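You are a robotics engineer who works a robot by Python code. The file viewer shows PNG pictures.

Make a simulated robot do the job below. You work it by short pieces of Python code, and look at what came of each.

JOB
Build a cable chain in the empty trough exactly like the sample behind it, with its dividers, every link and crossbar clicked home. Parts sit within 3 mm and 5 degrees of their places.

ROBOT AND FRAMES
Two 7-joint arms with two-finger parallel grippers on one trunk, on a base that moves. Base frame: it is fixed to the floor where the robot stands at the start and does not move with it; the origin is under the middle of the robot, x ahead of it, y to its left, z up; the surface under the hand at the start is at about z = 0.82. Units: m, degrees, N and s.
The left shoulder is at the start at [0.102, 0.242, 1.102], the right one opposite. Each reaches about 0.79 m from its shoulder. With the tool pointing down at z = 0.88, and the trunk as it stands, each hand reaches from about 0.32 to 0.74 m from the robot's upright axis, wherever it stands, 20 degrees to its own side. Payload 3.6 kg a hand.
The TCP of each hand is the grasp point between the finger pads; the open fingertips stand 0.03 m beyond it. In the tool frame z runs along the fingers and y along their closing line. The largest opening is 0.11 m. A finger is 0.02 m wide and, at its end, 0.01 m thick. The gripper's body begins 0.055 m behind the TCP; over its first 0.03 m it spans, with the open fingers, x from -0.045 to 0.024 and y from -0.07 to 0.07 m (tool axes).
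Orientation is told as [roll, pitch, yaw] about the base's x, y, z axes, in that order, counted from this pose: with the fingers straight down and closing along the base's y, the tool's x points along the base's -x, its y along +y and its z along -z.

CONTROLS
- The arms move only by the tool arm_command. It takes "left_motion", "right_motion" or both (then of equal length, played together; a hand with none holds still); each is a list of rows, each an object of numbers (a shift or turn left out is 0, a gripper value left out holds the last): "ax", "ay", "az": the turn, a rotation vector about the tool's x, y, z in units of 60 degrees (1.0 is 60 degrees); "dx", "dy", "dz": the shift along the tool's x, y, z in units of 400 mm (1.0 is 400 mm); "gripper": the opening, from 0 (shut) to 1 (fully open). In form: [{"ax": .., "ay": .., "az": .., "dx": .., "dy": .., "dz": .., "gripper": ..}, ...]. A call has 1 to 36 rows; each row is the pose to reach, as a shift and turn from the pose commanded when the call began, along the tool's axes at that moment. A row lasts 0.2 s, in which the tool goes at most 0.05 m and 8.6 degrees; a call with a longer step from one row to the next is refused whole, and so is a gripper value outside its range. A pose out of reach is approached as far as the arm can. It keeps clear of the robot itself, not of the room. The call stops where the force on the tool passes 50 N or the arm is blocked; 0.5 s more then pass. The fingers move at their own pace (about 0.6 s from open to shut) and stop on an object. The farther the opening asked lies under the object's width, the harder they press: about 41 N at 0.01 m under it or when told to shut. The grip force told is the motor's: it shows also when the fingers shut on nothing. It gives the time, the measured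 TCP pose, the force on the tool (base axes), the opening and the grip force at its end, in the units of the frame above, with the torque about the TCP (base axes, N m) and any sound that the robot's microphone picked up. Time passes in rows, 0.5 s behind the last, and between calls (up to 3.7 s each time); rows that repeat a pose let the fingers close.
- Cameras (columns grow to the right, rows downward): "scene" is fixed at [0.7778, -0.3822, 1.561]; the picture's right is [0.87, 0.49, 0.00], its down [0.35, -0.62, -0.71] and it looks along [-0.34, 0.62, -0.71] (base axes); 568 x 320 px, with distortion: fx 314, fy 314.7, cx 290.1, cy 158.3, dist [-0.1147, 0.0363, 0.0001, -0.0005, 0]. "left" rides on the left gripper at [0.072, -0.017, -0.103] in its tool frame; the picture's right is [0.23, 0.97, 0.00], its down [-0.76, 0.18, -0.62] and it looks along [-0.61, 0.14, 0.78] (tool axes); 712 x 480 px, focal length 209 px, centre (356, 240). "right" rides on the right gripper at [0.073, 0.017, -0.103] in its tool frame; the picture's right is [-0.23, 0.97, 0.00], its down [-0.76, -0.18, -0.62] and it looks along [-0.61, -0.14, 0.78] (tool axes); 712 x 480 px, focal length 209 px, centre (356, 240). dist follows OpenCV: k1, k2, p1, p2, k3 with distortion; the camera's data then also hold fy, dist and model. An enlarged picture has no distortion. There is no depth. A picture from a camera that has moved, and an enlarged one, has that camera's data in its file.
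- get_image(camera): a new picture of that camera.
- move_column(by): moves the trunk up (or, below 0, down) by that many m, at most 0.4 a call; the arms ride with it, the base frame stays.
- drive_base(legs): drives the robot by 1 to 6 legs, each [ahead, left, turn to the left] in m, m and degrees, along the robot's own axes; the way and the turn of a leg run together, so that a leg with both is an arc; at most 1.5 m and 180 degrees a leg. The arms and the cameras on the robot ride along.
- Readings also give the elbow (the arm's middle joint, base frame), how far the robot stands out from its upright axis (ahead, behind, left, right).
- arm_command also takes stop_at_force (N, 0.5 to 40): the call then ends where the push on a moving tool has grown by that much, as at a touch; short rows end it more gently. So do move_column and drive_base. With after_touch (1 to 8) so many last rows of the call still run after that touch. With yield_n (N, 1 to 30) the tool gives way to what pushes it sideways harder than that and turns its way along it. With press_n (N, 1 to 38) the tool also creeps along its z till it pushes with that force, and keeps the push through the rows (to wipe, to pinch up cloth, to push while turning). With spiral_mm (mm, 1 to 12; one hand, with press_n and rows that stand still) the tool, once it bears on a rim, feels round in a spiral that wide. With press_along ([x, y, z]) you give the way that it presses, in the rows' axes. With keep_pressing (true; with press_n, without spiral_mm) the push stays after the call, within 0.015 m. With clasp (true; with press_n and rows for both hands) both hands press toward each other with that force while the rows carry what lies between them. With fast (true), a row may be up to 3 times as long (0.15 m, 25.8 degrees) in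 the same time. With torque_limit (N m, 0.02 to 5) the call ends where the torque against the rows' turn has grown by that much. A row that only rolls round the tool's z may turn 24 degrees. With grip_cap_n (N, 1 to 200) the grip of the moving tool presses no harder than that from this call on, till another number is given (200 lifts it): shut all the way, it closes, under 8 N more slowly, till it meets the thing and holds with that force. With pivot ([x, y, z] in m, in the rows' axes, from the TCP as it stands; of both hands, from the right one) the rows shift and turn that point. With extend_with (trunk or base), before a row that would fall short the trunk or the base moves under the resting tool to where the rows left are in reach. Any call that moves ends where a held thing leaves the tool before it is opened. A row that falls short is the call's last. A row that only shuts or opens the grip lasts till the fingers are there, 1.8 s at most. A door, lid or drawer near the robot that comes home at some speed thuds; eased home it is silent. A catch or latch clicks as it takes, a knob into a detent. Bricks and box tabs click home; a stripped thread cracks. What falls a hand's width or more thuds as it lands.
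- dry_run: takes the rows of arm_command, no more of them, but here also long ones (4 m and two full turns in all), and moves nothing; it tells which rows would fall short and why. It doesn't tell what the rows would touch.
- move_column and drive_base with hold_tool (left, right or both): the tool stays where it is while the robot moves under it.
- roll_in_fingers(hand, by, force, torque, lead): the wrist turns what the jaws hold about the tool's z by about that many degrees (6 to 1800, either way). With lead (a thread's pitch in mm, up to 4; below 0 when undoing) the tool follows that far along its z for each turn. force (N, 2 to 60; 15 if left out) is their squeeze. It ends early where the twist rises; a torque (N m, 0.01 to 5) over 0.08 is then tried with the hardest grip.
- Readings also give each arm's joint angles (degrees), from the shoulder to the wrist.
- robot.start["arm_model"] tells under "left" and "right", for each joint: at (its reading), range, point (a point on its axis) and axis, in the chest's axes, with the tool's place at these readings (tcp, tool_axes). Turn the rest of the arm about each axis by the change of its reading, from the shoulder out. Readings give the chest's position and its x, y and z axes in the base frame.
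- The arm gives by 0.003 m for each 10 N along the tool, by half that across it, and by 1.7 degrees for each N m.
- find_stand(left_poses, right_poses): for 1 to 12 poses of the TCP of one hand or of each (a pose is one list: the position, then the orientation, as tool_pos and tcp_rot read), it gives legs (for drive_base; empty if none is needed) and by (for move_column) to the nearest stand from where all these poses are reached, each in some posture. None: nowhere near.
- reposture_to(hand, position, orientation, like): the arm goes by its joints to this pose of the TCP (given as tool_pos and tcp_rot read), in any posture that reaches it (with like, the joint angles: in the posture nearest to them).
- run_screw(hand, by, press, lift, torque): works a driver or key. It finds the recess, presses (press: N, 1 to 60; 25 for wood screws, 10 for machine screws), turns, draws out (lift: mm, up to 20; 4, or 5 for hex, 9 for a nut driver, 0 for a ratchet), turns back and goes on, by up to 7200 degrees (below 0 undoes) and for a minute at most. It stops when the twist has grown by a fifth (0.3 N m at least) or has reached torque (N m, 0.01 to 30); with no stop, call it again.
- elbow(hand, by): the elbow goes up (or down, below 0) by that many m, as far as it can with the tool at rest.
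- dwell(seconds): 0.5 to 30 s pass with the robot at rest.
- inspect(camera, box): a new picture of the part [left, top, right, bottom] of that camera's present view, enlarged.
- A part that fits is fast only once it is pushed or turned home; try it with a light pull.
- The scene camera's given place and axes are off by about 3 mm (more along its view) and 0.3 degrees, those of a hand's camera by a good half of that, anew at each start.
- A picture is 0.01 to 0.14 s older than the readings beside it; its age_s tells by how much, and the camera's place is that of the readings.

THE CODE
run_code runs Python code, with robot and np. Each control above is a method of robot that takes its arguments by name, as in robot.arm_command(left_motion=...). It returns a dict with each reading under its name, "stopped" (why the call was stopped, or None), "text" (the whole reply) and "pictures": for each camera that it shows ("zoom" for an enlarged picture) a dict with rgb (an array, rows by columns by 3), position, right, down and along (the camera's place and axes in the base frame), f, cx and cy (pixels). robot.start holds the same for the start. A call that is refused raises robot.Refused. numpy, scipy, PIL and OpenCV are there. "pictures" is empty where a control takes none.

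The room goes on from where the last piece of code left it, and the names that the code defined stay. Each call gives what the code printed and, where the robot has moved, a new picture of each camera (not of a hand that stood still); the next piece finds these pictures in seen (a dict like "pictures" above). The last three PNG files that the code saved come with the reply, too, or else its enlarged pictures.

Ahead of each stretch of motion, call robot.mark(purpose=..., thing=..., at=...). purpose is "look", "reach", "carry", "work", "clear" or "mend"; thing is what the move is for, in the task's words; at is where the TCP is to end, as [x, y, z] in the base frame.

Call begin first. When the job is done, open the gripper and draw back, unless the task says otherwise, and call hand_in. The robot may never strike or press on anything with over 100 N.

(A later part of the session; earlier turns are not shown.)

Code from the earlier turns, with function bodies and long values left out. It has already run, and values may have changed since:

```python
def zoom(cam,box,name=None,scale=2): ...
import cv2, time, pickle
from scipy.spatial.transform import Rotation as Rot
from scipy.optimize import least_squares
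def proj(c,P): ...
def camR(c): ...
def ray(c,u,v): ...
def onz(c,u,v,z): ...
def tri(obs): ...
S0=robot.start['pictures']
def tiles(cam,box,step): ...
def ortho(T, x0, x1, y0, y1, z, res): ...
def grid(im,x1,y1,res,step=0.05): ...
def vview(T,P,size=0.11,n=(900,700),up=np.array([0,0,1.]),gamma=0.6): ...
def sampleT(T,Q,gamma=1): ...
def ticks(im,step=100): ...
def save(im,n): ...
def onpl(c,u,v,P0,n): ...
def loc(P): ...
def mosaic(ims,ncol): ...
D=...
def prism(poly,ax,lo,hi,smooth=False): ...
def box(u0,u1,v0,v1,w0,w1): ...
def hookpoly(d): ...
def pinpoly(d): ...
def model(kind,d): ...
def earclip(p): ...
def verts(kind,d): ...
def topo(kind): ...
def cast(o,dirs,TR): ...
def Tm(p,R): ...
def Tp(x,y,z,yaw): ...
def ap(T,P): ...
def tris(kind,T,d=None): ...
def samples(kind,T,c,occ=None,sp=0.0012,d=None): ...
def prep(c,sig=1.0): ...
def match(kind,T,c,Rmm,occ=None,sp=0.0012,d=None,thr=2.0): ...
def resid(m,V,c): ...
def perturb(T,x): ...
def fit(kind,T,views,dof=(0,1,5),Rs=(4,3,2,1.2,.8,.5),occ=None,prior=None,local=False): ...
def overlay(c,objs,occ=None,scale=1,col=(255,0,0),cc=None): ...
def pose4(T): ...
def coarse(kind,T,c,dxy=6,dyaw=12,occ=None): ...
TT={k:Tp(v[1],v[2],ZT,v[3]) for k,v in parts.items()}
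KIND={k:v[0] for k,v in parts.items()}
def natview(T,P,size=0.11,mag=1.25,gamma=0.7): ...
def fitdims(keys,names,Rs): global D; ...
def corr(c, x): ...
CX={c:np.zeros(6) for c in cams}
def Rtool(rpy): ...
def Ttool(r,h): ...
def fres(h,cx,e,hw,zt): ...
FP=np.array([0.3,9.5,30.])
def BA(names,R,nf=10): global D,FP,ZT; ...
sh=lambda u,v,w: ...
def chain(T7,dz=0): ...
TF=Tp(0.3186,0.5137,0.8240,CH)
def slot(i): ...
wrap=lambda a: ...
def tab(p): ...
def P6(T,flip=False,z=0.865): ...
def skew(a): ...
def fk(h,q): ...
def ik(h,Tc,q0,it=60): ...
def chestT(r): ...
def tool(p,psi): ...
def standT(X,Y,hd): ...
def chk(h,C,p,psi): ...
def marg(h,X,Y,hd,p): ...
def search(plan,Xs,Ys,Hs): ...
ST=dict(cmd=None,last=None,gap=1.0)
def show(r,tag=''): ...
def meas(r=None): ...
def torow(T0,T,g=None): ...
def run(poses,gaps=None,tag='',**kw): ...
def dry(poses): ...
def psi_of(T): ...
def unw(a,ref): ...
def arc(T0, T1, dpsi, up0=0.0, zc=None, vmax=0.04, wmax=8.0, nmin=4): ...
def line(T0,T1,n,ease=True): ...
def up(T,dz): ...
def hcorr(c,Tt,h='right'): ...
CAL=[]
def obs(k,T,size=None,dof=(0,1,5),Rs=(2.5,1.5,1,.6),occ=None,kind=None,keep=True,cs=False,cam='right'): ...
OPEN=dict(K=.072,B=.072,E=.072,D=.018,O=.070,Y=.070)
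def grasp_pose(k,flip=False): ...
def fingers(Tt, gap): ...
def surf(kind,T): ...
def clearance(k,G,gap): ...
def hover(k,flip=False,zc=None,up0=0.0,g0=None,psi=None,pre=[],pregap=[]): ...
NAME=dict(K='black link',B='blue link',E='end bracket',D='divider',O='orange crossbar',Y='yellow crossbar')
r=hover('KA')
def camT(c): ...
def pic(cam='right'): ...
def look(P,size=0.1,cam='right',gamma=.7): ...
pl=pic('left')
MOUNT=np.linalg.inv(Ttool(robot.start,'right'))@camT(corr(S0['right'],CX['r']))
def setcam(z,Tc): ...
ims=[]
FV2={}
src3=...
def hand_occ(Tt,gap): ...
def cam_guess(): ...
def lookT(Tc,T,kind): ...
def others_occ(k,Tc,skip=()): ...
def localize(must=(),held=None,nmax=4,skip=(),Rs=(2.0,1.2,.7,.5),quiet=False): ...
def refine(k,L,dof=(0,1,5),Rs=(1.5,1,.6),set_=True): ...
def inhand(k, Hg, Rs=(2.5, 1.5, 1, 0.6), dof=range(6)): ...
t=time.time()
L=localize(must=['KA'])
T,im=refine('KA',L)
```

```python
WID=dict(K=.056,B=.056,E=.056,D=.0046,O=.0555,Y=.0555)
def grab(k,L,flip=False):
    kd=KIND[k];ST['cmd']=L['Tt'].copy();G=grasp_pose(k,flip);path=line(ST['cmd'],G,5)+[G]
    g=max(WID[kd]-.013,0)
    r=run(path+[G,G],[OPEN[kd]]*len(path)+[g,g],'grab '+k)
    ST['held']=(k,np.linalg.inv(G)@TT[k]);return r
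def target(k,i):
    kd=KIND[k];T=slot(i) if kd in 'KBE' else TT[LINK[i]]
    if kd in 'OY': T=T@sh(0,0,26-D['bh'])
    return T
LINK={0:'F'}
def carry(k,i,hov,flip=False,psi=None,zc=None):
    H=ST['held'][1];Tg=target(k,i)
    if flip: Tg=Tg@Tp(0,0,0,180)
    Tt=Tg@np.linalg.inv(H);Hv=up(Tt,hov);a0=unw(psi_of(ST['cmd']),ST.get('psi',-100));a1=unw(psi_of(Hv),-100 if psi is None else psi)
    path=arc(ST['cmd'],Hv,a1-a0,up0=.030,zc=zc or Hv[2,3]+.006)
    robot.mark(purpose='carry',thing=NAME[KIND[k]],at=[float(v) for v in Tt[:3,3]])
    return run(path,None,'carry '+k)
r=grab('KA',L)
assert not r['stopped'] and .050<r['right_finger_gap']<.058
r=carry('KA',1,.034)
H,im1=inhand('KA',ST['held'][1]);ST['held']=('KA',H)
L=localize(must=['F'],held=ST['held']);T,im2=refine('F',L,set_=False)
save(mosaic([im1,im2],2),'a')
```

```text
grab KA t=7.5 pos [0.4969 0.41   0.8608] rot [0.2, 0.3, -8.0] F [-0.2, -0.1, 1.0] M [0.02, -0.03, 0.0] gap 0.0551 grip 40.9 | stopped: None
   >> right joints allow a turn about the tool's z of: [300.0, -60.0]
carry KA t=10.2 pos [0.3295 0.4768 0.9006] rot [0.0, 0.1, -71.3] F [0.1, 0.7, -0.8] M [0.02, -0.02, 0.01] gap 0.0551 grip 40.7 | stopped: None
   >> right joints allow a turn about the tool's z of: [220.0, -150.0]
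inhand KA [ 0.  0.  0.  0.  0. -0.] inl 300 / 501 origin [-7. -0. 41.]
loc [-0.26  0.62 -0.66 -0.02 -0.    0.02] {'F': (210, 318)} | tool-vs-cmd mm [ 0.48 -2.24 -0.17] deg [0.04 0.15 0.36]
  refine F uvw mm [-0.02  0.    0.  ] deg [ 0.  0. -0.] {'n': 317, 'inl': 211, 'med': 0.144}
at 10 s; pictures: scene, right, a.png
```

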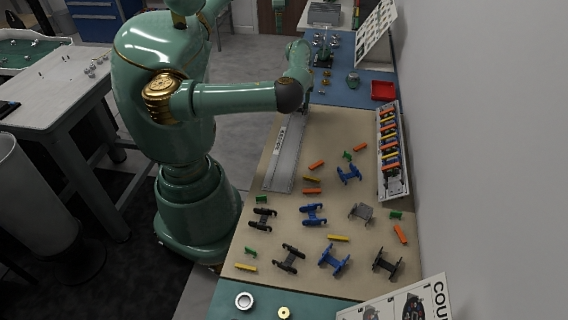

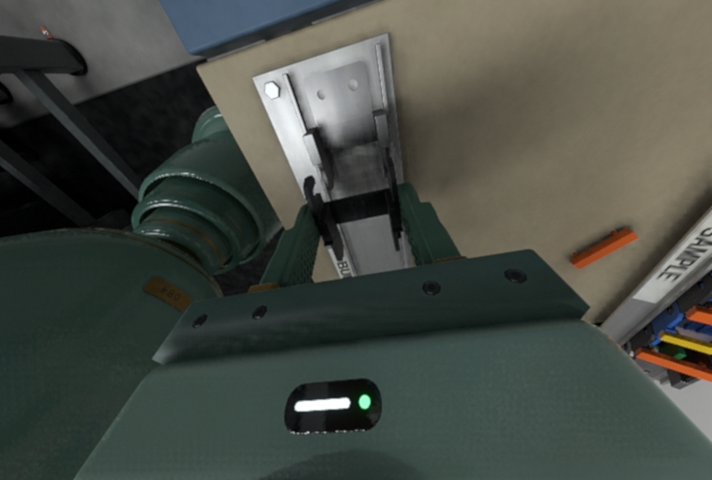

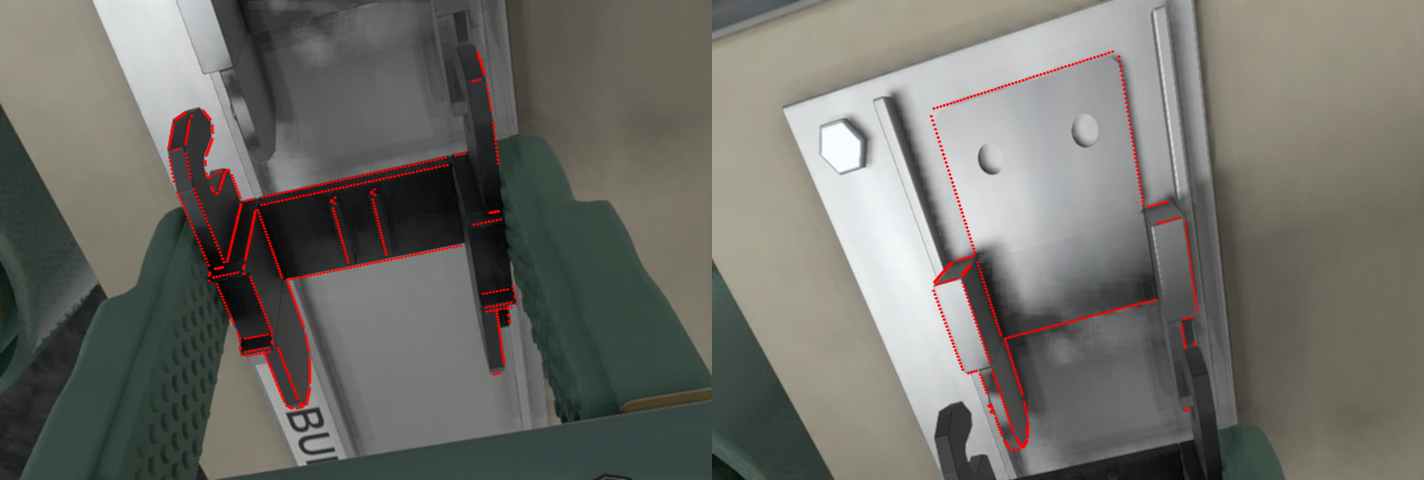

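```python
src3=src3.replace("x=least_squares(f,x0,max_nfev=25).x","x=x0+least_squares(lambda d:f(x0+d),np.zeros(6),max_nfev=25).x").replace("x=least_squares(f,x0,max_nfev=30).x","x=x0+least_squares(lambda d:f(x0+d),np.zeros(6),max_nfev=30).x").replace("TT['F']=TF.copy();KIND['F']='F'\n","")
open('lib3.py','w').write(src3);exec(src3)
H,im1=inhand('KA',ST['held'][1]);ST['held']=('KA',H)
L=localize(must=['F'],held=ST['held']);T,im2=refine('F',L,set_=False)
print('link rel. slot',(np.linalg.inv(slot(1))@L['Tt']@H)[:3,3]*1000,Rot.from_matrix((np.linalg.inv(slot(1))@L['Tt']@H)[:3,:3]).as_euler('xyz',degrees=True))
z=look(ap(camT(pic())@np.linalg.inv(L['Tc']),ap(TF,np.array([-.02,0,.025]))),.075);z=setcam(z,L['Tc'])
save(overlay(z,[('F',TF),('K',L['Tt']@H)],np.concatenate([L['hocc']]),scale=2),'a')
```

```text
inhand KA [ 0.27  0.12 -0.07  0.27 -0.    0.09] inl 383 / 498 origin [-6.73 -0.12 41.07]
loc [-0.27  0.62 -0.65 -0.02 -0.    0.02] {'F': (209, 318)} | tool-vs-cmd mm [ 0.49 -2.23 -0.18] deg [0.04 0.15 0.36]
  refine F uvw mm [-0.01  0.    0.  ] deg [ 0.  0. -0.] {'n': 317, 'inl': 214, 'med': 0.149}
link rel. slot [ 0.8608  2.4156 34.1009] [ 0.3059 -0.1496 -0.2664]
at 10 s; pictures: a.png
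```

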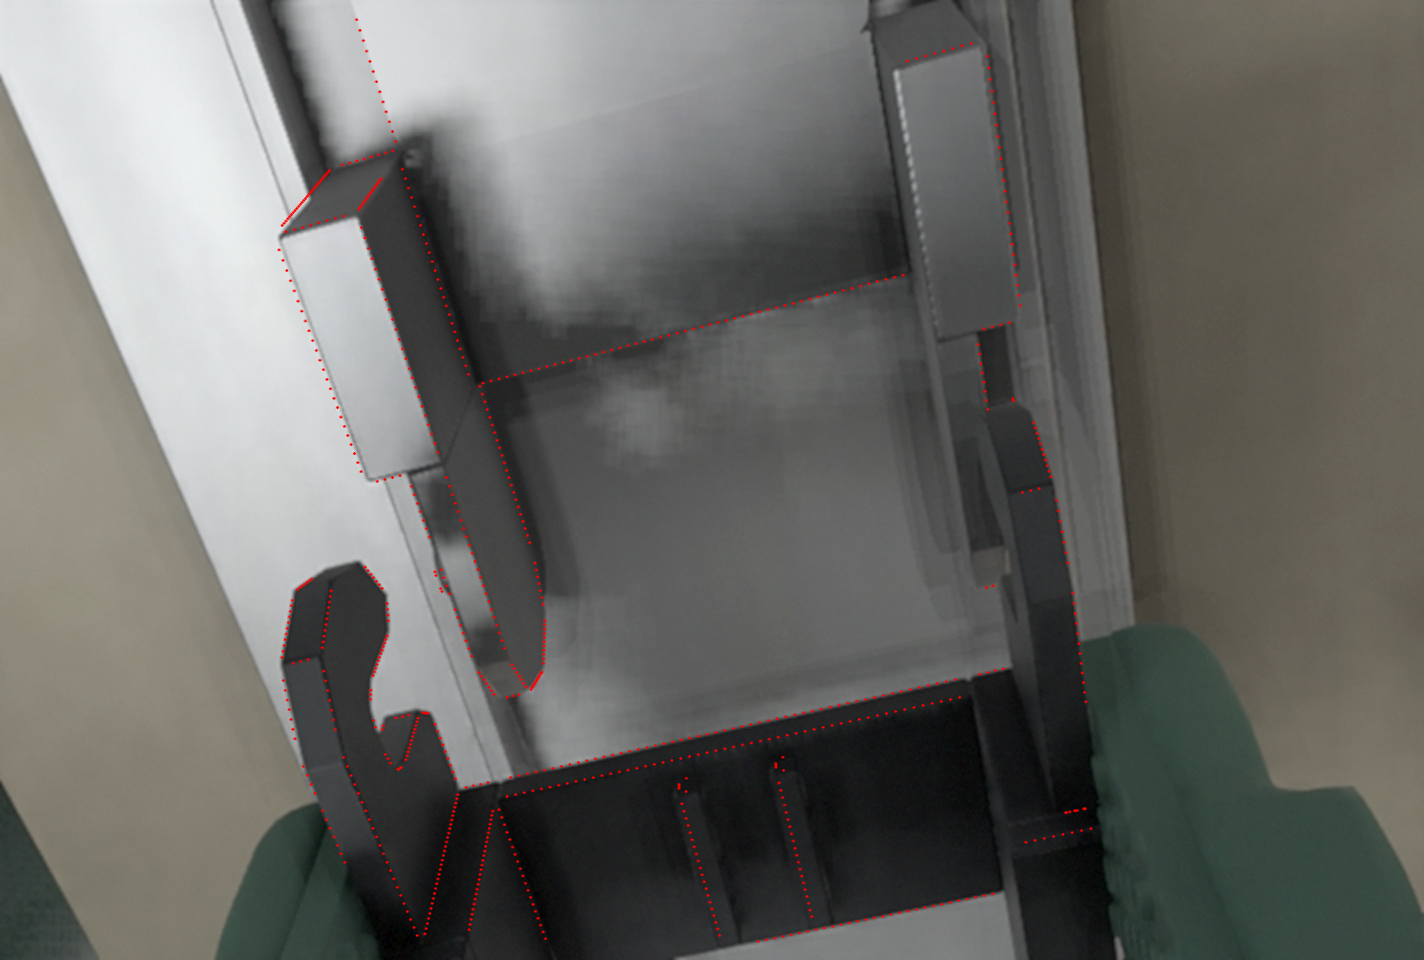

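```python
src=open('lib1.py').read();src=src[src.index('def samples'):src.index('def prep')].replace('<0.004))','<0.012))').replace('cs(5e-4)','cs(4e-4)').replace('cs(-5e-4)','cs(-4e-4)');exec(src)
def relrep(T,Tg,tag='rel'):
    e=np.linalg.inv(Tg)@T;print(tag,'uvw',(e[:3,3]*1000).round(2),'rpy',Rot.from_matrix(e[:3,:3]).as_euler('xyz',degrees=True).round(2));return e
ST['cmd']=L['Tt'].copy();Tt=slot(1)@np.linalg.inv(H)
r=run(line(ST['cmd'],up(Tt,.028),2),None,'align')
L=localize(must=['F'],held=ST['held']);e=relrep(L['Tt']@H,slot(1))
save(np.zeros((8,8,3),np.uint8),'a')
```

```text
align t=10.8 pos [0.3329 0.4765 0.8935] rot [0.3, 0.2, -70.8] F [-0.2, 0.3, -0.3] M [0.0, 0.02, -0.01] gap 0.0551 grip 41.4 | stopped: None
   >> right joints allow a turn about the tool's z of: [220.0, -150.0]
loc [ 0.44  0.36 -0.62 -0.07  0.01 -0.01] {'F': (230, 370)} | tool-vs-cmd mm [-0.66  0.4  -0.23] deg [ 0.01  0.14 -0.2 ]
rel uvw [-0.56 -0.42 28.22] rpy [ 0.01 -0.13  0.2 ]
at 11 s; pictures: scene, right, a.png
```

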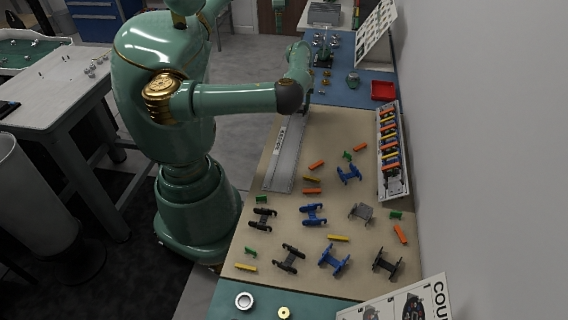

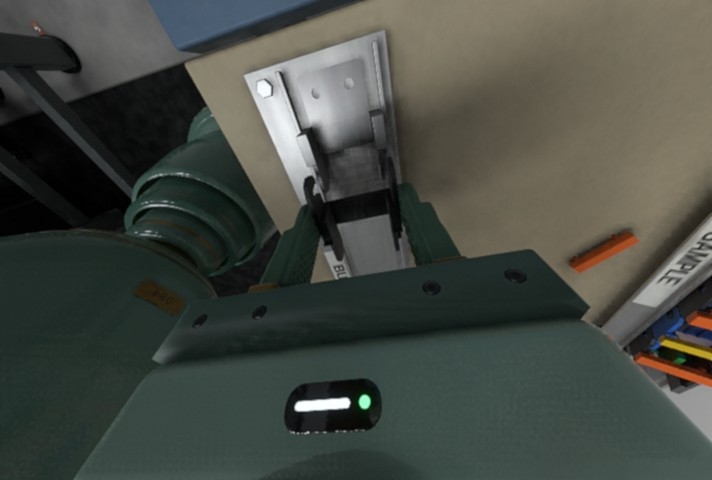

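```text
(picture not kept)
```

```python
def blend(Ta,Tb,s):
    return Tm(Ta[:3,3]*(1-s)+Tb[:3,3]*s,Rot.from_rotvec(s*Rot.from_matrix(Tb[:3,:3]@Ta[:3,:3].T).as_rotvec()).as_matrix()@Ta[:3,:3])
ST['cmd']=blend(ST['cmd'],L['Tt'],.8)
path=[up(Tt,z/1000) for z in(26,22,18,14,10,7,4.5,2.5,1,0)]
r=run(path,None,'lower',stop_at_force=8)
H,im1=inhand('KA',H);ST['held']=('KA',H)
L=localize(must=['F'],held=ST['held']);e=relrep(L['Tt']@H,slot(1))
z=look(ap(camT(pic())@np.linalg.inv(L['Tc']),ap(TF,np.array([-.03,0,.015]))),.085);save(z['rgb'],'a')
```

```text
lower t=13.1 pos [0.332  0.4765 0.866 ] rot [0.2, 0.0, -71.0] F [-2.4, 0.1, 1.4] M [0.0, 0.11, 0.0] gap 0.0551 grip 40.9 | stopped: None
   >> right joints allow a turn about the tool's z of: [220.0, -150.0]
inhand KA [-0.04 -0.03 -0.08 -0.04  0.1   0.01] inl 407 / 608 origin [-6.77 -0.09 41.15]
loc [ 0.61  0.4  -0.41 -0.07  0.01  0.02] {'F': (257, 351)} | tool-vs-cmd mm [-0.53  0.48 -0.65] deg [ 0.17 -0.06 -0.09]
rel uvw [-0.62 -0.39  0.58] rpy [0.12 0.16 0.1 ]
at 13 s; pictures: scene, right, a.png
```

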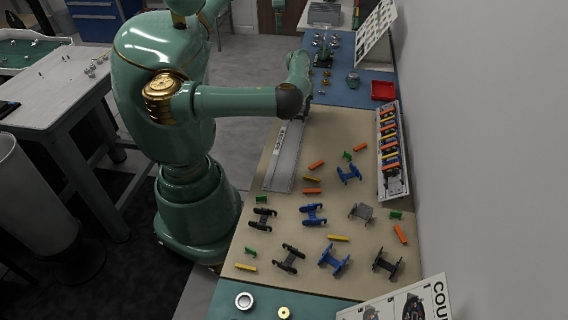

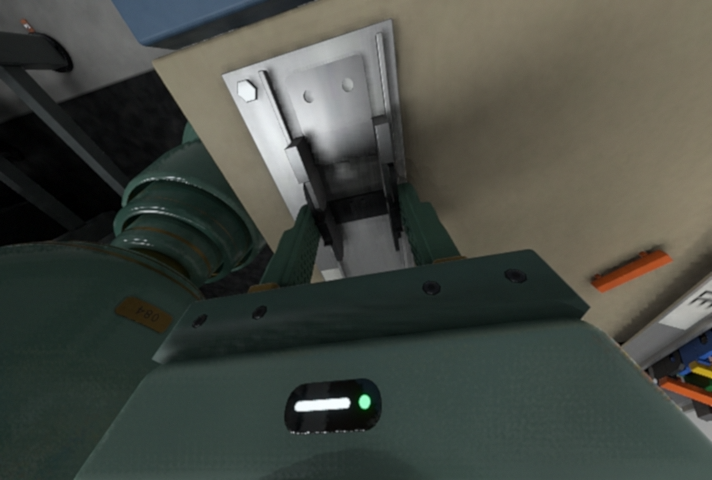

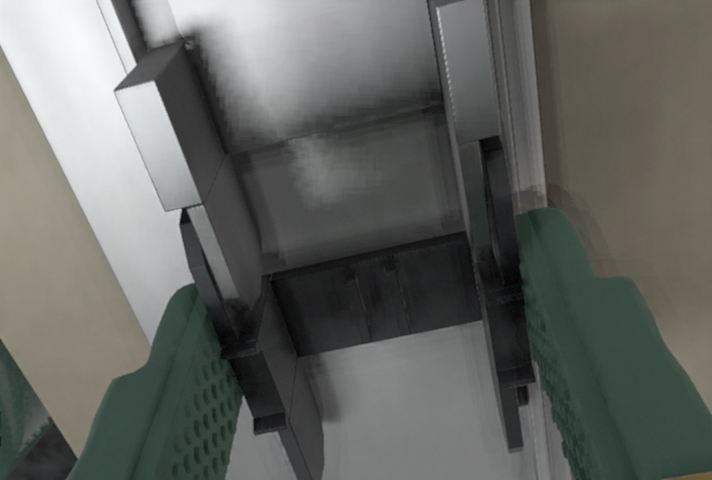

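```python
robot.mark(purpose='work',thing='black link',at=[float(v) for v in Tt[:3,3]])
r=run([ST['cmd']]*4,None,'press',press_n=18)
H,im1=inhand('KA',H);ST['held']=('KA',H)
L=localize(must=['F'],held=ST['held']);e=relrep(L['Tt']@H,slot(1))
z=look(ap(camT(pic())@np.linalg.inv(L['Tc']),ap(TF,np.array([-.03,0,.015]))),.085);save(z['rgb'],'a')
```

```text
press t=14.1 pos [0.332  0.4757 0.8656] rot [0.2, 0.1, -71.0] F [-3.9, -2.3, 17.5] M [-0.02, 0.14, 0.04] gap 0.0551 grip 41.0 | stopped: None
   >> right joints allow a turn about the tool's z of: [220.0, -150.0]
   >> heard: snap
inhand KA [ 0.01 -0.01 -0.02 -0.05 -0.04  0.03] inl 393 / 599 origin [-6.77 -0.08 41.18]
loc [-0.13  1.19 -0.94 -0.04  0.02 -0.03] {'F': (264, 364)} | tool-vs-cmd mm [ 0.75 -0.29  1.03] deg [ 0.09 -0.02 -0.02]
rel uvw [-0.25  0.06 -0.62] rpy [ 0.07 -0.02  0.06]
at 14 s; pictures: scene, a.png
```

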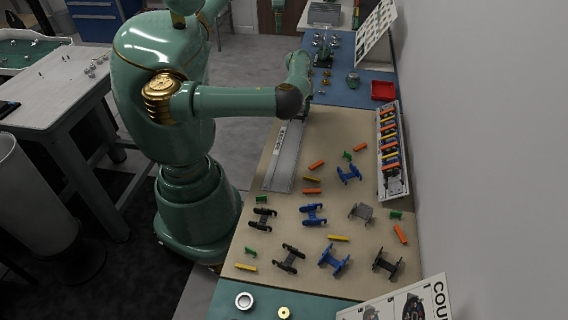

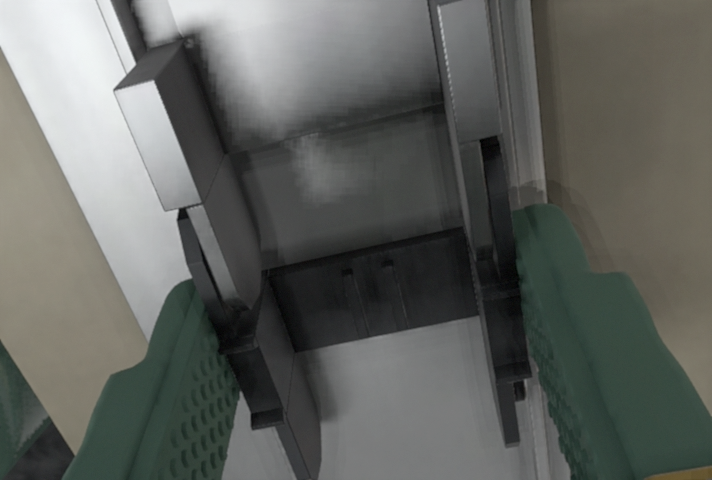

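```python
ST['cmd']=L['Tt'].copy();Tseat=ST['cmd'].copy()
r=run([up(Tseat,.0018)]*3,None,'pull')
L=localize(must=['F'],held=ST['held']);e=relrep(L['Tt']@H,slot(1))
save(np.zeros((8,8,3),np.uint8),'a')
```

```text
pull t=14.8 pos [0.332  0.4757 0.8656] rot [0.2, 0.1, -71.0] F [-3.1, 0.9, 11.5] M [-0.04, 0.14, 0.0] gap 0.0551 grip 40.9 | stopped: None
   >> right joints allow a turn about the tool's z of: [220.0, -150.0]
loc [-0.15  1.22 -0.89 -0.03  0.02  0.02] {'F': (268, 365)} | tool-vs-cmd mm [0.02 0.03 1.79] deg [-0.    0.03 -0.05]
rel uvw [-0.21  0.01 -0.61] rpy [ 0.07 -0.05  0.11]
at 15 s; pictures: scene, a.png
```

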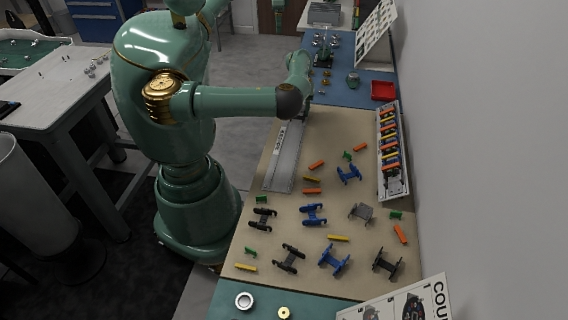

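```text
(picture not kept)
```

```python
ST['cmd']=up(Tseat,-11.5*.0003)
r=run([up(Tseat,-.001),up(Tseat,.0013),up(Tseat,.0013)],None,'pull')
L=localize(must=['F'],held=ST['held']);e=relrep(L['Tt']@H,slot(1))
save(np.zeros((8,8,3),np.uint8),'a')
```

```text
pull t=15.5 pos [0.332  0.4757 0.8656] rot [0.2, 0.1, -71.0] F [-4.8, 2.5, 2.4] M [0.08, 0.12, -0.02] gap 0.0551 grip 40.9 | stopped: None
   >> right joints allow a turn about the tool's z of: [220.0, -150.0]
loc [-0.18  1.2  -0.93 -0.04  0.02  0.  ] {'F': (278, 365)} | tool-vs-cmd mm [-0.01  0.02  1.32] deg [ 0.01  0.03 -0.04]
rel uvw [-0.24  0.03 -0.64] rpy [ 0.08 -0.05  0.1 ]
at 16 s; pictures: scene, a.png
```

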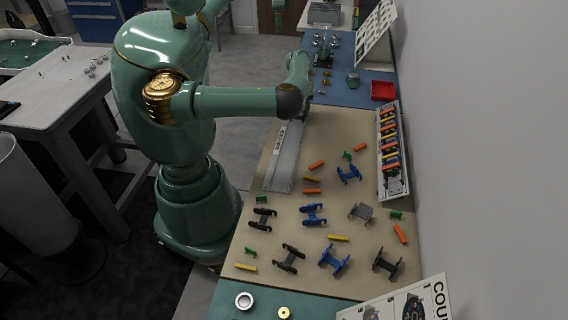

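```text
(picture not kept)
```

```python
r=run([up(ST['cmd'],.003)]*3,None,'pull')
L=localize(must=['F'],held=ST['held']);e=relrep(L['Tt']@H,slot(1))
save(np.zeros((8,8,3),np.uint8),'a')
```

```text
pull t=16.2 pos [0.332  0.4757 0.8656] rot [0.2, 0.1, -71.0] F [-4.5, 2.3, -5.6] M [0.14, 0.12, -0.02] gap 0.0551 grip 41.2 | stopped: None
   >> right joints allow a turn about the tool's z of: [220.0, -150.0]
loc [-0.18  1.19 -0.91 -0.02  0.02  0.02] {'F': (281, 365)} | tool-vs-cmd mm [0.   0.02 4.32] deg [ 0.01  0.04 -0.06]
rel uvw [-0.21  0.03 -0.64] rpy [ 0.08 -0.06  0.12]
at 16 s; pictures: scene, a.png
```

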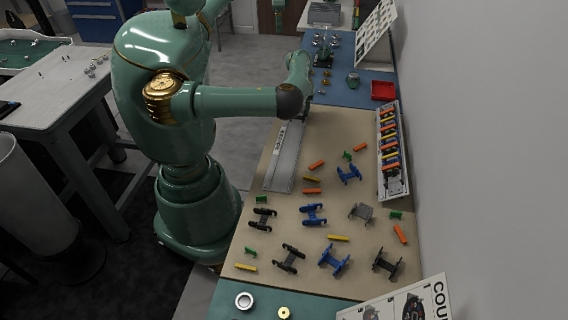

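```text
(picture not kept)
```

```python
src4=r'''
ST['err']=np.zeros(6)
def diff6(Ta,Tb): return np.r_[(Ta[:3,3]-Tb[:3,3])*1000,np.degrees(Rot.from_matrix(Ta[:3,:3]@Tb[:3,:3].T).as_rotvec())]
def update(L,al=.35):
    e=diff6(L['Tt'],ST['cmd']);ST['cmd']=perturb(ST['cmd'],al*e);ST['err']=diff6(L['Tt'],ST['cmd'])
def act(): return perturb(ST['cmd'],ST['err'])
def go(poses,gaps=None,tag='',**kw): return run([perturb(T,-ST['err']) for T in poses],gaps,tag,**kw)
def show(r,tag=''):
    print(tag,'t=%.1f'%r['clock'],np.array(r['right_tool_pos']),r['right_tcp_rot'],'F',r['right_contact_force'],'gap',r['right_finger_gap'],'grip',r['right_finger_force'],'stopped:',r['stopped'])
    known=('clock','left_','right_','trunk travel','robot x','stands out','chest ','right joints allow')
    for l in r['text'].split('\n'):
        if l.strip() and not l.startswith(known): print('   >>',l)
def hover(k,flip=False,psi=None,release=None,zc=0.912,rise=.03,zh=0.902):
    G=grasp_pose(k,flip);H=G.copy();H[2,3]=zh;T0=ST['cmd']
    a0=unw(psi_of(T0),ST.get('psi',-100));a1=unw(psi_of(H),-100 if psi is None else psi);ST['psi']=a1
    if release is not None:
        robot.mark(purpose='clear',thing=NAME[KIND[ST['held'][0]]],at=[float(v) for v in up(T0,rise)[:3,3]])
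        r=run([T0],[release],'open');ST['held']=None
    path=arc(T0,H,a1-a0,up0=rise,zc=zc);g0=release or ST['last']['right_finger_gap'];g1=OPEN[KIND[k]];n=len(path)
    gaps=[g0+(g1-g0)*np.clip((i-2)/max(.5*n,2),0,1) for i in range(n)]
    robot.mark(purpose='reach',thing=NAME[KIND[k]],at=[float(v) for v in G[:3,3]])
    ST['err']=np.zeros(6);r=run(path,gaps,'hover '+k);assert not r['stopped']
    L=localize(must=[k]);update(L);T,im=refine(k,L);return L,im
def grab(k,flip=False):
    kd=KIND[k];G=grasp_pose(k,flip);path=line(act(),G,5);g=max(WID[kd]-.013,0)
    r=go(path+[G,G],[OPEN[kd]]*len(path)+[g,g],'grab '+k)
    ST['held']=(k,np.linalg.inv(G)@TT[k])
    assert not r['stopped'] and abs(r['right_finger_gap']-WID[kd]+.001)<.003 and r['right_finger_force']>15
    return r
def goal(k,i,flip=False):
    Tg=target(k,i)
    if flip: Tg=Tg@Tp(0,0,0,180)
    return Tg
def carry(k,i,hov,flip=False,psi=None,zc=0.912,must=None,extra=[]):
    Tt=goal(k,i,flip)@np.linalg.inv(ST['held'][1]);Hv=up(Tt,hov)
    a0=unw(psi_of(ST['cmd']),ST['psi']);a1=unw(psi_of(Hv),-100 if psi is None else psi);ST['psi']=a1
    path=arc(ST['cmd'],Hv,a1-a0,up0=.030,zc=max(zc,Hv[2,3]+.008))
    robot.mark(purpose='carry',thing=NAME[KIND[k]],at=[float(v) for v in Tt[:3,3]])
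    ST['err']=np.zeros(6);r=run(path,None,'carry '+k);assert not r['stopped']
    return measure(k,i,flip,must)
def measure(k,i,flip=False,must=None,upd=True):
    H,im1=inhand(k,ST['held'][1]);ST['held']=(k,H)
    must=must or ([LINK[i-1]] if KIND[k] in 'KBE' else [LINK[i]])
    L=localize(must=must,held=ST['held'])
    if upd: update(L)
    T,im2=refine(must[0],L,set_=False);ST['rel']=relrep(L['Tt']@H,goal(k,i,flip))
    return L,mosaic([im1,im2],2)
'''
open('lib4.py','w').write(src4);exec(src4)
TT['KA']=slot(1);LINK[1]='KA';ST['psi']=-71
ST['cmd']=perturb(Tseat,np.r_[4.5*.15,-2.3*.15,2.2,0,0,0])
G=grasp_pose('BA');print(dry(arc(ST['cmd'],up(G,.04),-149,up0=.03,zc=.912)+[G]))
L,im=hover('BA',psi=-220,release=.070);save(im,'a')
```

```text
every row is in reach
open t=17.6 [0.3321 0.4759 0.8653] [0.1, 0.1, -71.0] F [0.3, 0.7, 0.5] gap 0.0702 grip 0.1 stopped: None
hover BA t=22.5 [0.6229 0.282  0.9048] [0.1, 0.4, 140.1] F [-0.8, 0.2, -0.7] gap 0.0711 grip 0.0 stopped: None
loc [-0.35 -0.27 -0.78  0.01  0.01  0.07] {'BA': (450, 590), 'D1': (147, 172), 'O3': (63, 85), 'Y1': (70, 73)} | tool-vs-cmd mm [ 0.35 -1.32 -0.65] deg [-0.06  0.41  0.11]
  refine BA uvw mm [0.02 0.01 0.  ] deg [0.   0.   0.05] {'n': 590, 'inl': 449, 'med': 0.071}
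at 22 s; pictures: scene, right, a.png
```

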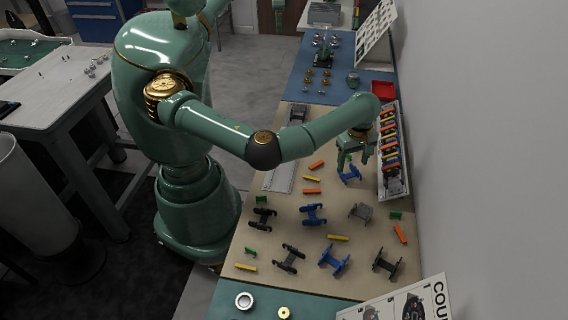

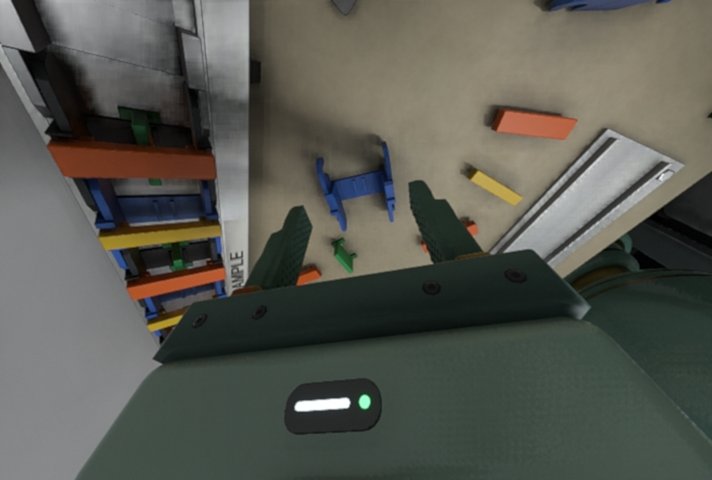

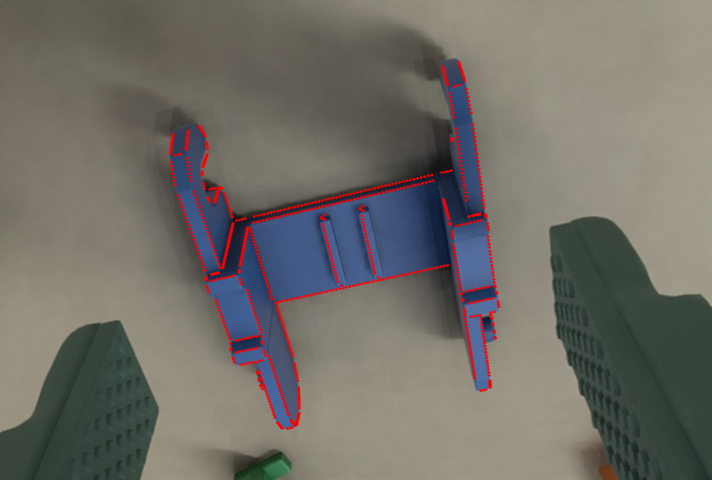

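```python
grab('BA');L,im=carry('BA',2,.033,must=['KA','F']);save(im,'a')
```

```text
grab BA t=24.3 [0.622  0.2816 0.8628] [0.1, -0.2, 140.6] F [-0.4, 1.3, 0.3] gap 0.0553 grip 40.8 stopped: None
carry BA t=29.2 [0.3475 0.4328 0.8984] [0.1, 0.0, -71.3] F [0.3, 0.0, -0.1] gap 0.0553 grip 41.7 stopped: None
inhand BA [-0.07  0.14 -0.85  0.16 -0.13 -0.28] inl 457 / 617 origin [-7.07 -0.14 41.85]
loc [-0.35  1.19  0.29 -0.02  0.05  0.07] {'KA': (308, 490), 'F': (170, 225), 'O1': (80, 125)} | tool-vs-cmd mm [ 0.46 -0.23 -0.19] deg [ 0.   -0.03  0.22]
  refine KA uvw mm [ 0.01 -0.03  0.  ] deg [0.   0.   0.02] {'n': 492, 'inl': 316, 'med': 0.146}
rel uvw [ 0.37  0.4  32.35] rpy [ 0.17 -0.1  -0.5 ]
at 29 s; pictures: scene, right, a.png
```

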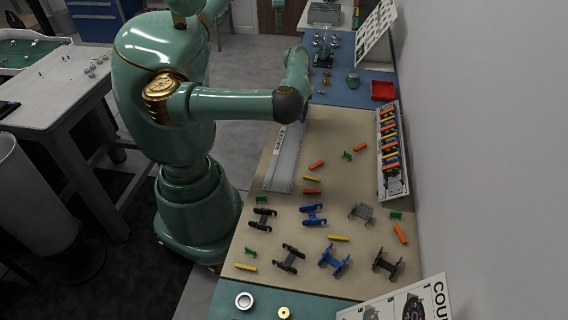

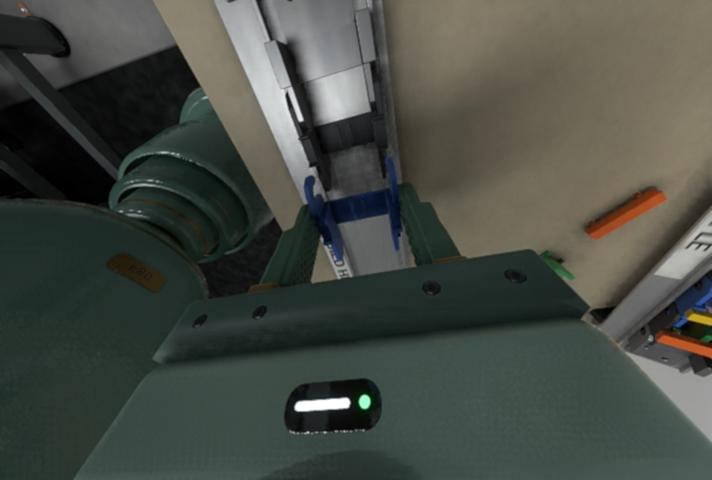

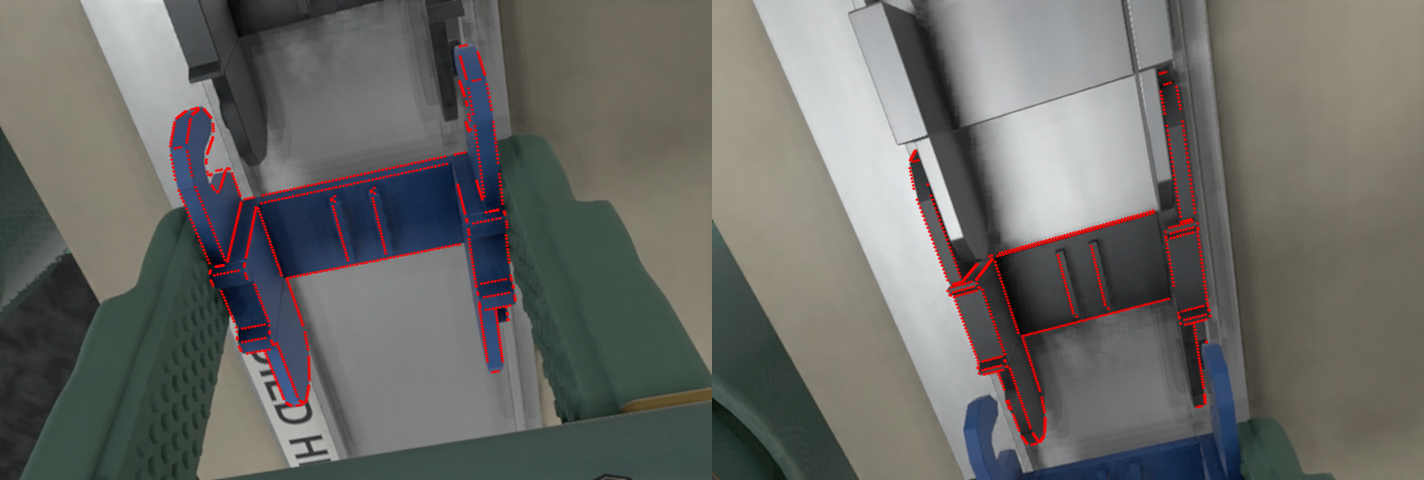

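```python
src5=r'''
BIAS=np.array([.3,.2])
def lower(k,i,hs,flip=False,guard=8):
    Tt=Tm(TF[:3,:2]@BIAS/1000,np.eye(3))@goal(k,i,flip)@np.linalg.inv(ST['held'][1]);ST['seat']=Tt
    r=go([up(Tt,z/1000) for z in hs],None,'lower '+k,stop_at_force=guard)
    L,im=measure(k,i,flip,upd=False);ST['Lseat']=L;return r,im
def press(k,depth=7.5,pull=1.8):
    Tt=ST['seat'];robot.mark(purpose='work',thing=NAME[KIND[k]],at=[float(v) for v in Tt[:3,3]])
    zs=[-depth*.4,-depth*.8,-depth,-depth,-depth*.45]+([pull*.5,pull,pull] if pull else [0])
    return go([up(Tt,z/1000) for z in zs],None,'press '+k)
HL=(29,27,23,18,13,9,5.5,2.5,.5)
'''
open('lib5.py','w').write(src5);exec(src5)
r,im=lower('BA',2,HL)
assert not r['stopped'] and abs(ST['rel'][2,3])<.002
r=press('BA');L,im=measure('BA',2,upd=False);save(im,'a')
```

```text
lower BA t=31.5 [0.3465 0.4331 0.8669] [0.5, 0.1, -70.5] F [0.0, -0.8, 2.4] gap 0.0553 grip 40.8 stopped: None
inhand BA [ 0.02 -0.04 -0.06 -0.08  0.17  0.1 ] inl 433 / 604 origin [-7.05 -0.1  41.91]
loc [ 0.33  1.05 -0.55  0.05 -0.01 -0.09] {'KA': (338, 508), 'F': (156, 209), 'O1': (55, 202), 'D1': (44, 77)} | tool-vs-cmd mm [ 0.07  0.24 -0.62] deg [-0.24  0.17  0.15]
  refine KA uvw mm [ 0.   -0.02  0.  ] deg [ 0.    0.   -0.04] {'n': 509, 'inl': 333, 'med': 0.13}
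rel uvw [ 0.23 -0.4   0.92] rpy [-0.33 -0.02  0.1 ]
press BA t=33.1 [0.3472 0.4326 0.8672] [0.2, -0.1, -70.7] F [0.0, -0.5, -5.5] gap 0.0553 grip 41.2 stopped: None
   >> heard: snap
inhand BA [ 0.02 -0.02  0.06  0.01 -0.03 -0.04] inl 413 / 601 origin [-7.03 -0.07 41.85]
loc [-0.14  1.38 -0.51  0.1   0.03  0.03] {'KA': (338, 513), 'F': (153, 206), 'O1': (53, 196), 'D1': (59, 86)} | tool-vs-cmd mm [-0.3   0.06  1.75] deg [0.01 0.11 0.15]
  refine KA uvw mm [ 0.   -0.03  0.  ] deg [ 0.    0.   -0.06] {'n': 515, 'inl': 336, 'med': 0.139}
rel uvw [-0.17 -0.07 -0.09] rpy [-0.07  0.02  0.05]
at 33 s; pictures: scene, right, a.png
```

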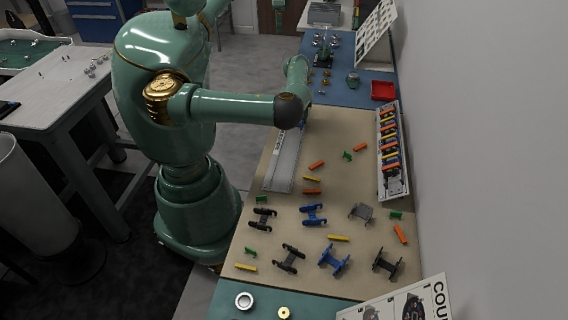

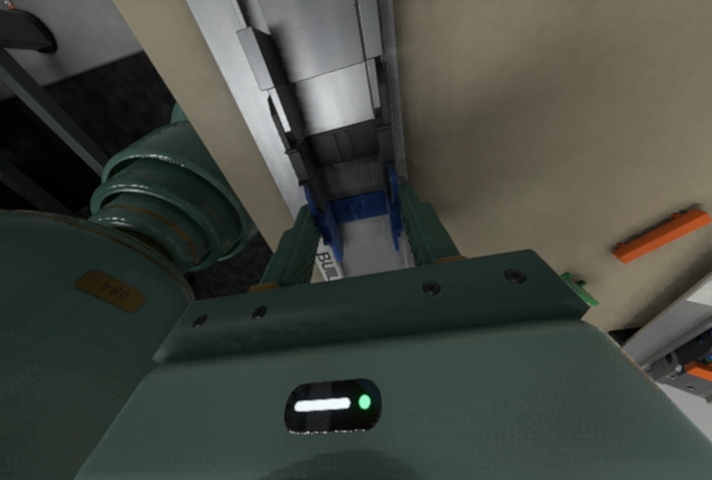

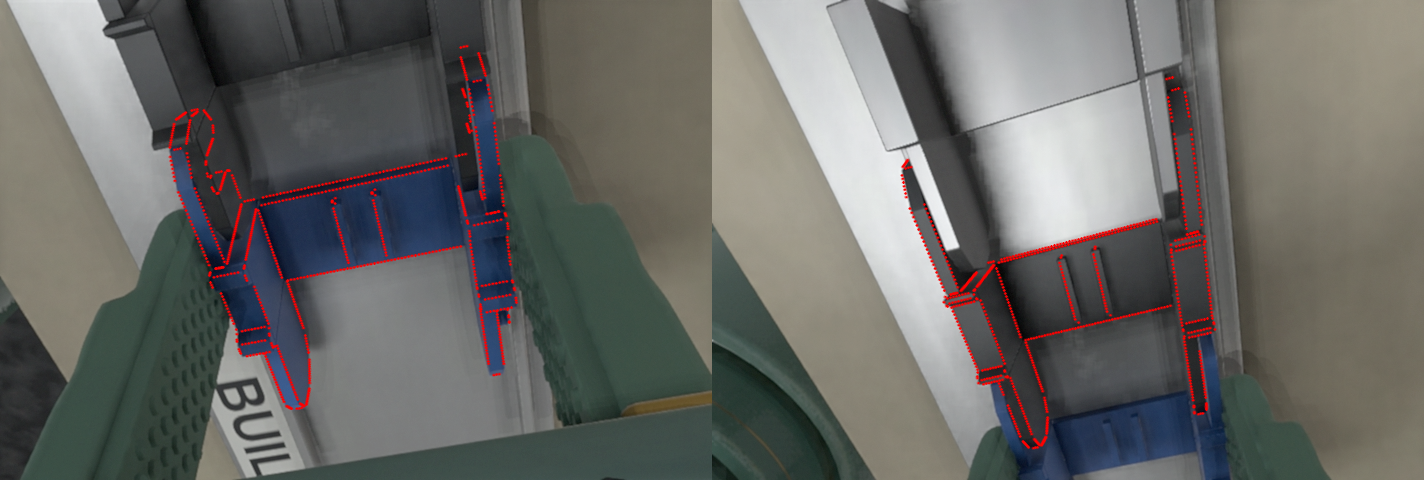

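```python
BIAS=np.array([.2,.45])
def done(k,i,flip=False):
    TT[k]=goal(k,i,flip)
    if KIND[k] in 'KBE': LINK[i]=k
def plan_ok(k,i,psi=-100,flip=False,psi2=-71):
    G=grasp_pose(k,flip);a0=unw(psi_of(ST['cmd']),ST['psi']);a1=unw(psi_of(G),psi);H=up(G,.04);S=tool([*slot(i)[:2,3],.90],psi2)
    p1=arc(ST['cmd'],H,a1-a0,zc=.912,vmax=.1,wmax=25);p2=arc(G,S,psi2-a1,zc=.912,vmax=.1,wmax=25)
    t=dry(p1+[G]+p2+[up(S,-.04)]);print('dry',k,round(a1),t);return t.startswith('every row is in reach')
done('BA',2)
assert plan_ok('KB',3,psi=-160)
L,im=hover('KB',psi=-160,release=.072);save(im,'a')
```

```text
dry KB -164 every row is in reach
open t=34.3 [0.3471 0.4331 0.867 ] [0.1, -0.1, -70.5] F [0.8, -0.3, 1.0] gap 0.0723 grip 0.1 stopped: None
hover KB t=37.8 [0.4769 0.0102 0.9024] [0.2, 0.5, -163.5] F [-0.4, -1.7, 0.4] gap 0.0723 grip 0.0 stopped: None
loc [ 0.17 -1.14 -0.13  0.1  -0.16 -0.05] {'KB': (425, 564), 'KC': (170, 306), 'BB': (149, 214), 'D3': (172, 201)} | tool-vs-cmd mm [-0.96  1.14 -0.03] deg [-0.06  0.64 -0.22]
  refine KB uvw mm [-0.04  0.02  0.  ] deg [ 0.    0.   -0.09] {'n': 564, 'inl': 427, 'med': 0.137}
at 38 s; pictures: scene, right, a.png
```

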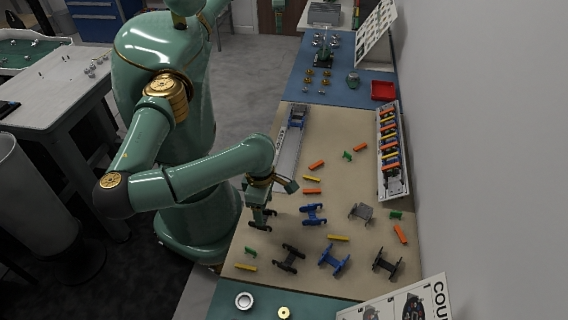

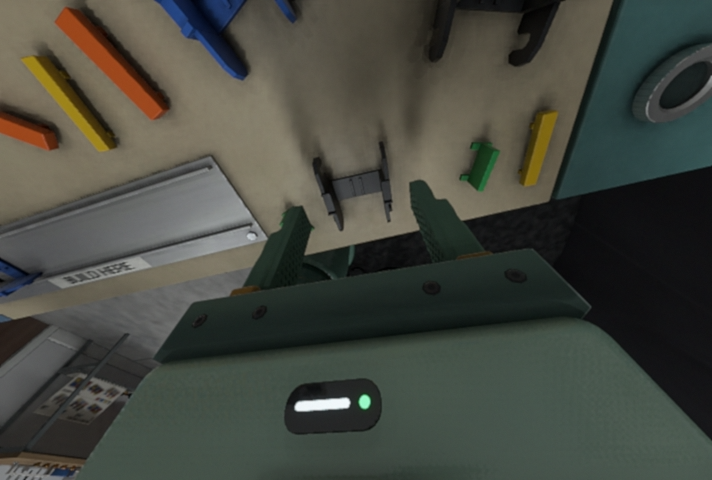

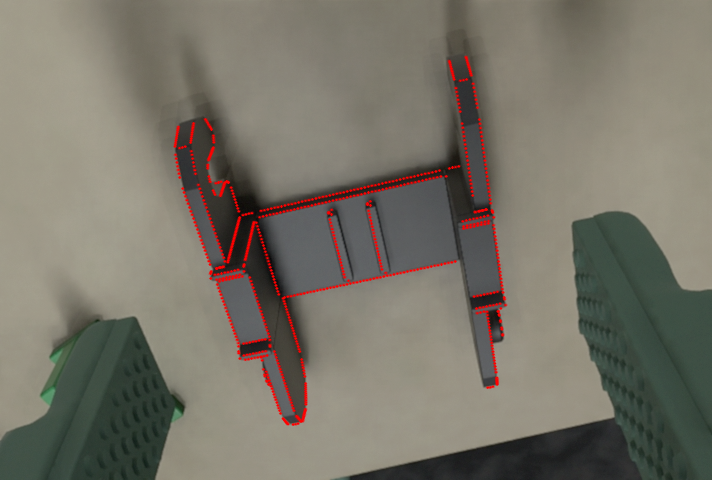

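```python
def place_link(k,i,psi2=None,flip=False):
    grab(k,flip);L,im=carry(k,i,.033,must=[LINK[i-1],LINK[i-2]],psi=psi2);save(im,'a')
    e=ST['rel'];assert np.abs(e[:2,3]).max()<.003 and abs(e[2,3]-.033)<.003
    r,im=lower(k,i,HL);save(im,'a')
    assert not r['stopped'] and abs(ST['rel'][2,3])<.002
    r=press(k);ok='snap' in r['text'] and r['right_contact_force'][2]<-2
    L,im=measure(k,i,upd=False);save(im[:,:712],'a');print('OK' if ok else 'CHECK');return ok
ok=place_link('KB',3)
```

```text
grab KB t=39.7 [0.479  0.0118 0.8612] [-0.1, -0.5, -164.0] F [1.1, 0.0, 0.1] gap 0.0551 grip 40.8 stopped: None
carry KB t=43.3 [0.3619 0.3893 0.8996] [0.0, -0.1, -70.9] F [-0.7, 0.1, 0.0] gap 0.0551 grip 41.1 stopped: None
inhand KB [-0.66 -0.04 -0.47 -0.11 -0.61  0.16] inl 400 / 556 origin [-7.66  0.04 41.47]
loc [-0.17  1.01  0.31 -0.01  0.03 -0.01] {'KA': (176, 304), 'BA': (358, 489), 'O1': (117, 206), 'F': (27, 43)} | tool-vs-cmd mm [ 0.07 -0.01 -1.35] deg [ 0.13 -0.05 -0.09]
  refine BA uvw mm [ 0.01 -0.03  0.  ] deg [0.   0.   0.01] {'n': 488, 'inl': 357, 'med': 0.11}
rel uvw [-0.63  0.05 33.88] rpy [ 0.01 -0.56  0.25]
lower KB t=45.5 [0.3618 0.3904 0.8663] [0.1, -0.8, -71.0] F [0.9, -4.0, 2.4] gap 0.0551 grip 41.1 stopped: None
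inhand KB [ 0.   -0.02 -0.01 -0.04  0.18 -0.01] inl 343 / 556 origin [-7.66  0.06 41.49]
loc [0.38 0.66 0.97 0.08 0.05 0.04] {'BA': (386, 508), 'KA': (171, 315), 'O1': (64, 126), 'D1': (35, 58)} | tool-vs-cmd mm [ 0.05  0.47 -1.87] deg [-0.01 -0.09 -0.16]
  refine BA uvw mm [ 0.01 -0.02  0.  ] deg [0.   0.   0.08] {'n': 513, 'inl': 384, 'med': 0.111}
rel uvw [ 0.18 -0.13  1.49] rpy [-0.14  0.24  0.1 ]
press KB t=47.1 [0.3632 0.3902 0.866 ] [0.0, -0.7, -71.0] F [0.8, -3.4, -2.2] gap 0.0551 grip 40.6 stopped: None
   >> heard: snap
inhand KB [-0.02 -0.02 -0.04 -0.    0.12  0.01] inl 352 / 557 origin [-7.67  0.08 41.53]
loc [-0.96  1.33 -0.17  0.09  0.12 -0.02] {'BA': (368, 500), 'KA': (170, 310), 'O1': (62, 120), 'D1': (37, 64)} | tool-vs-cmd mm [-0.45  0.57  1.09] deg [ 0.14  0.03 -0.16]
  refine BA uvw mm [ 0.02 -0.02  0.  ] deg [0.   0.   0.05] {'n': 515, 'inl': 383, 'med': 0.117}
rel uvw [-0.27 -0.14 -0.22] rpy [0.01 0.23 0.1 ]
OK
at 47 s; pictures: scene, right, a.png
```

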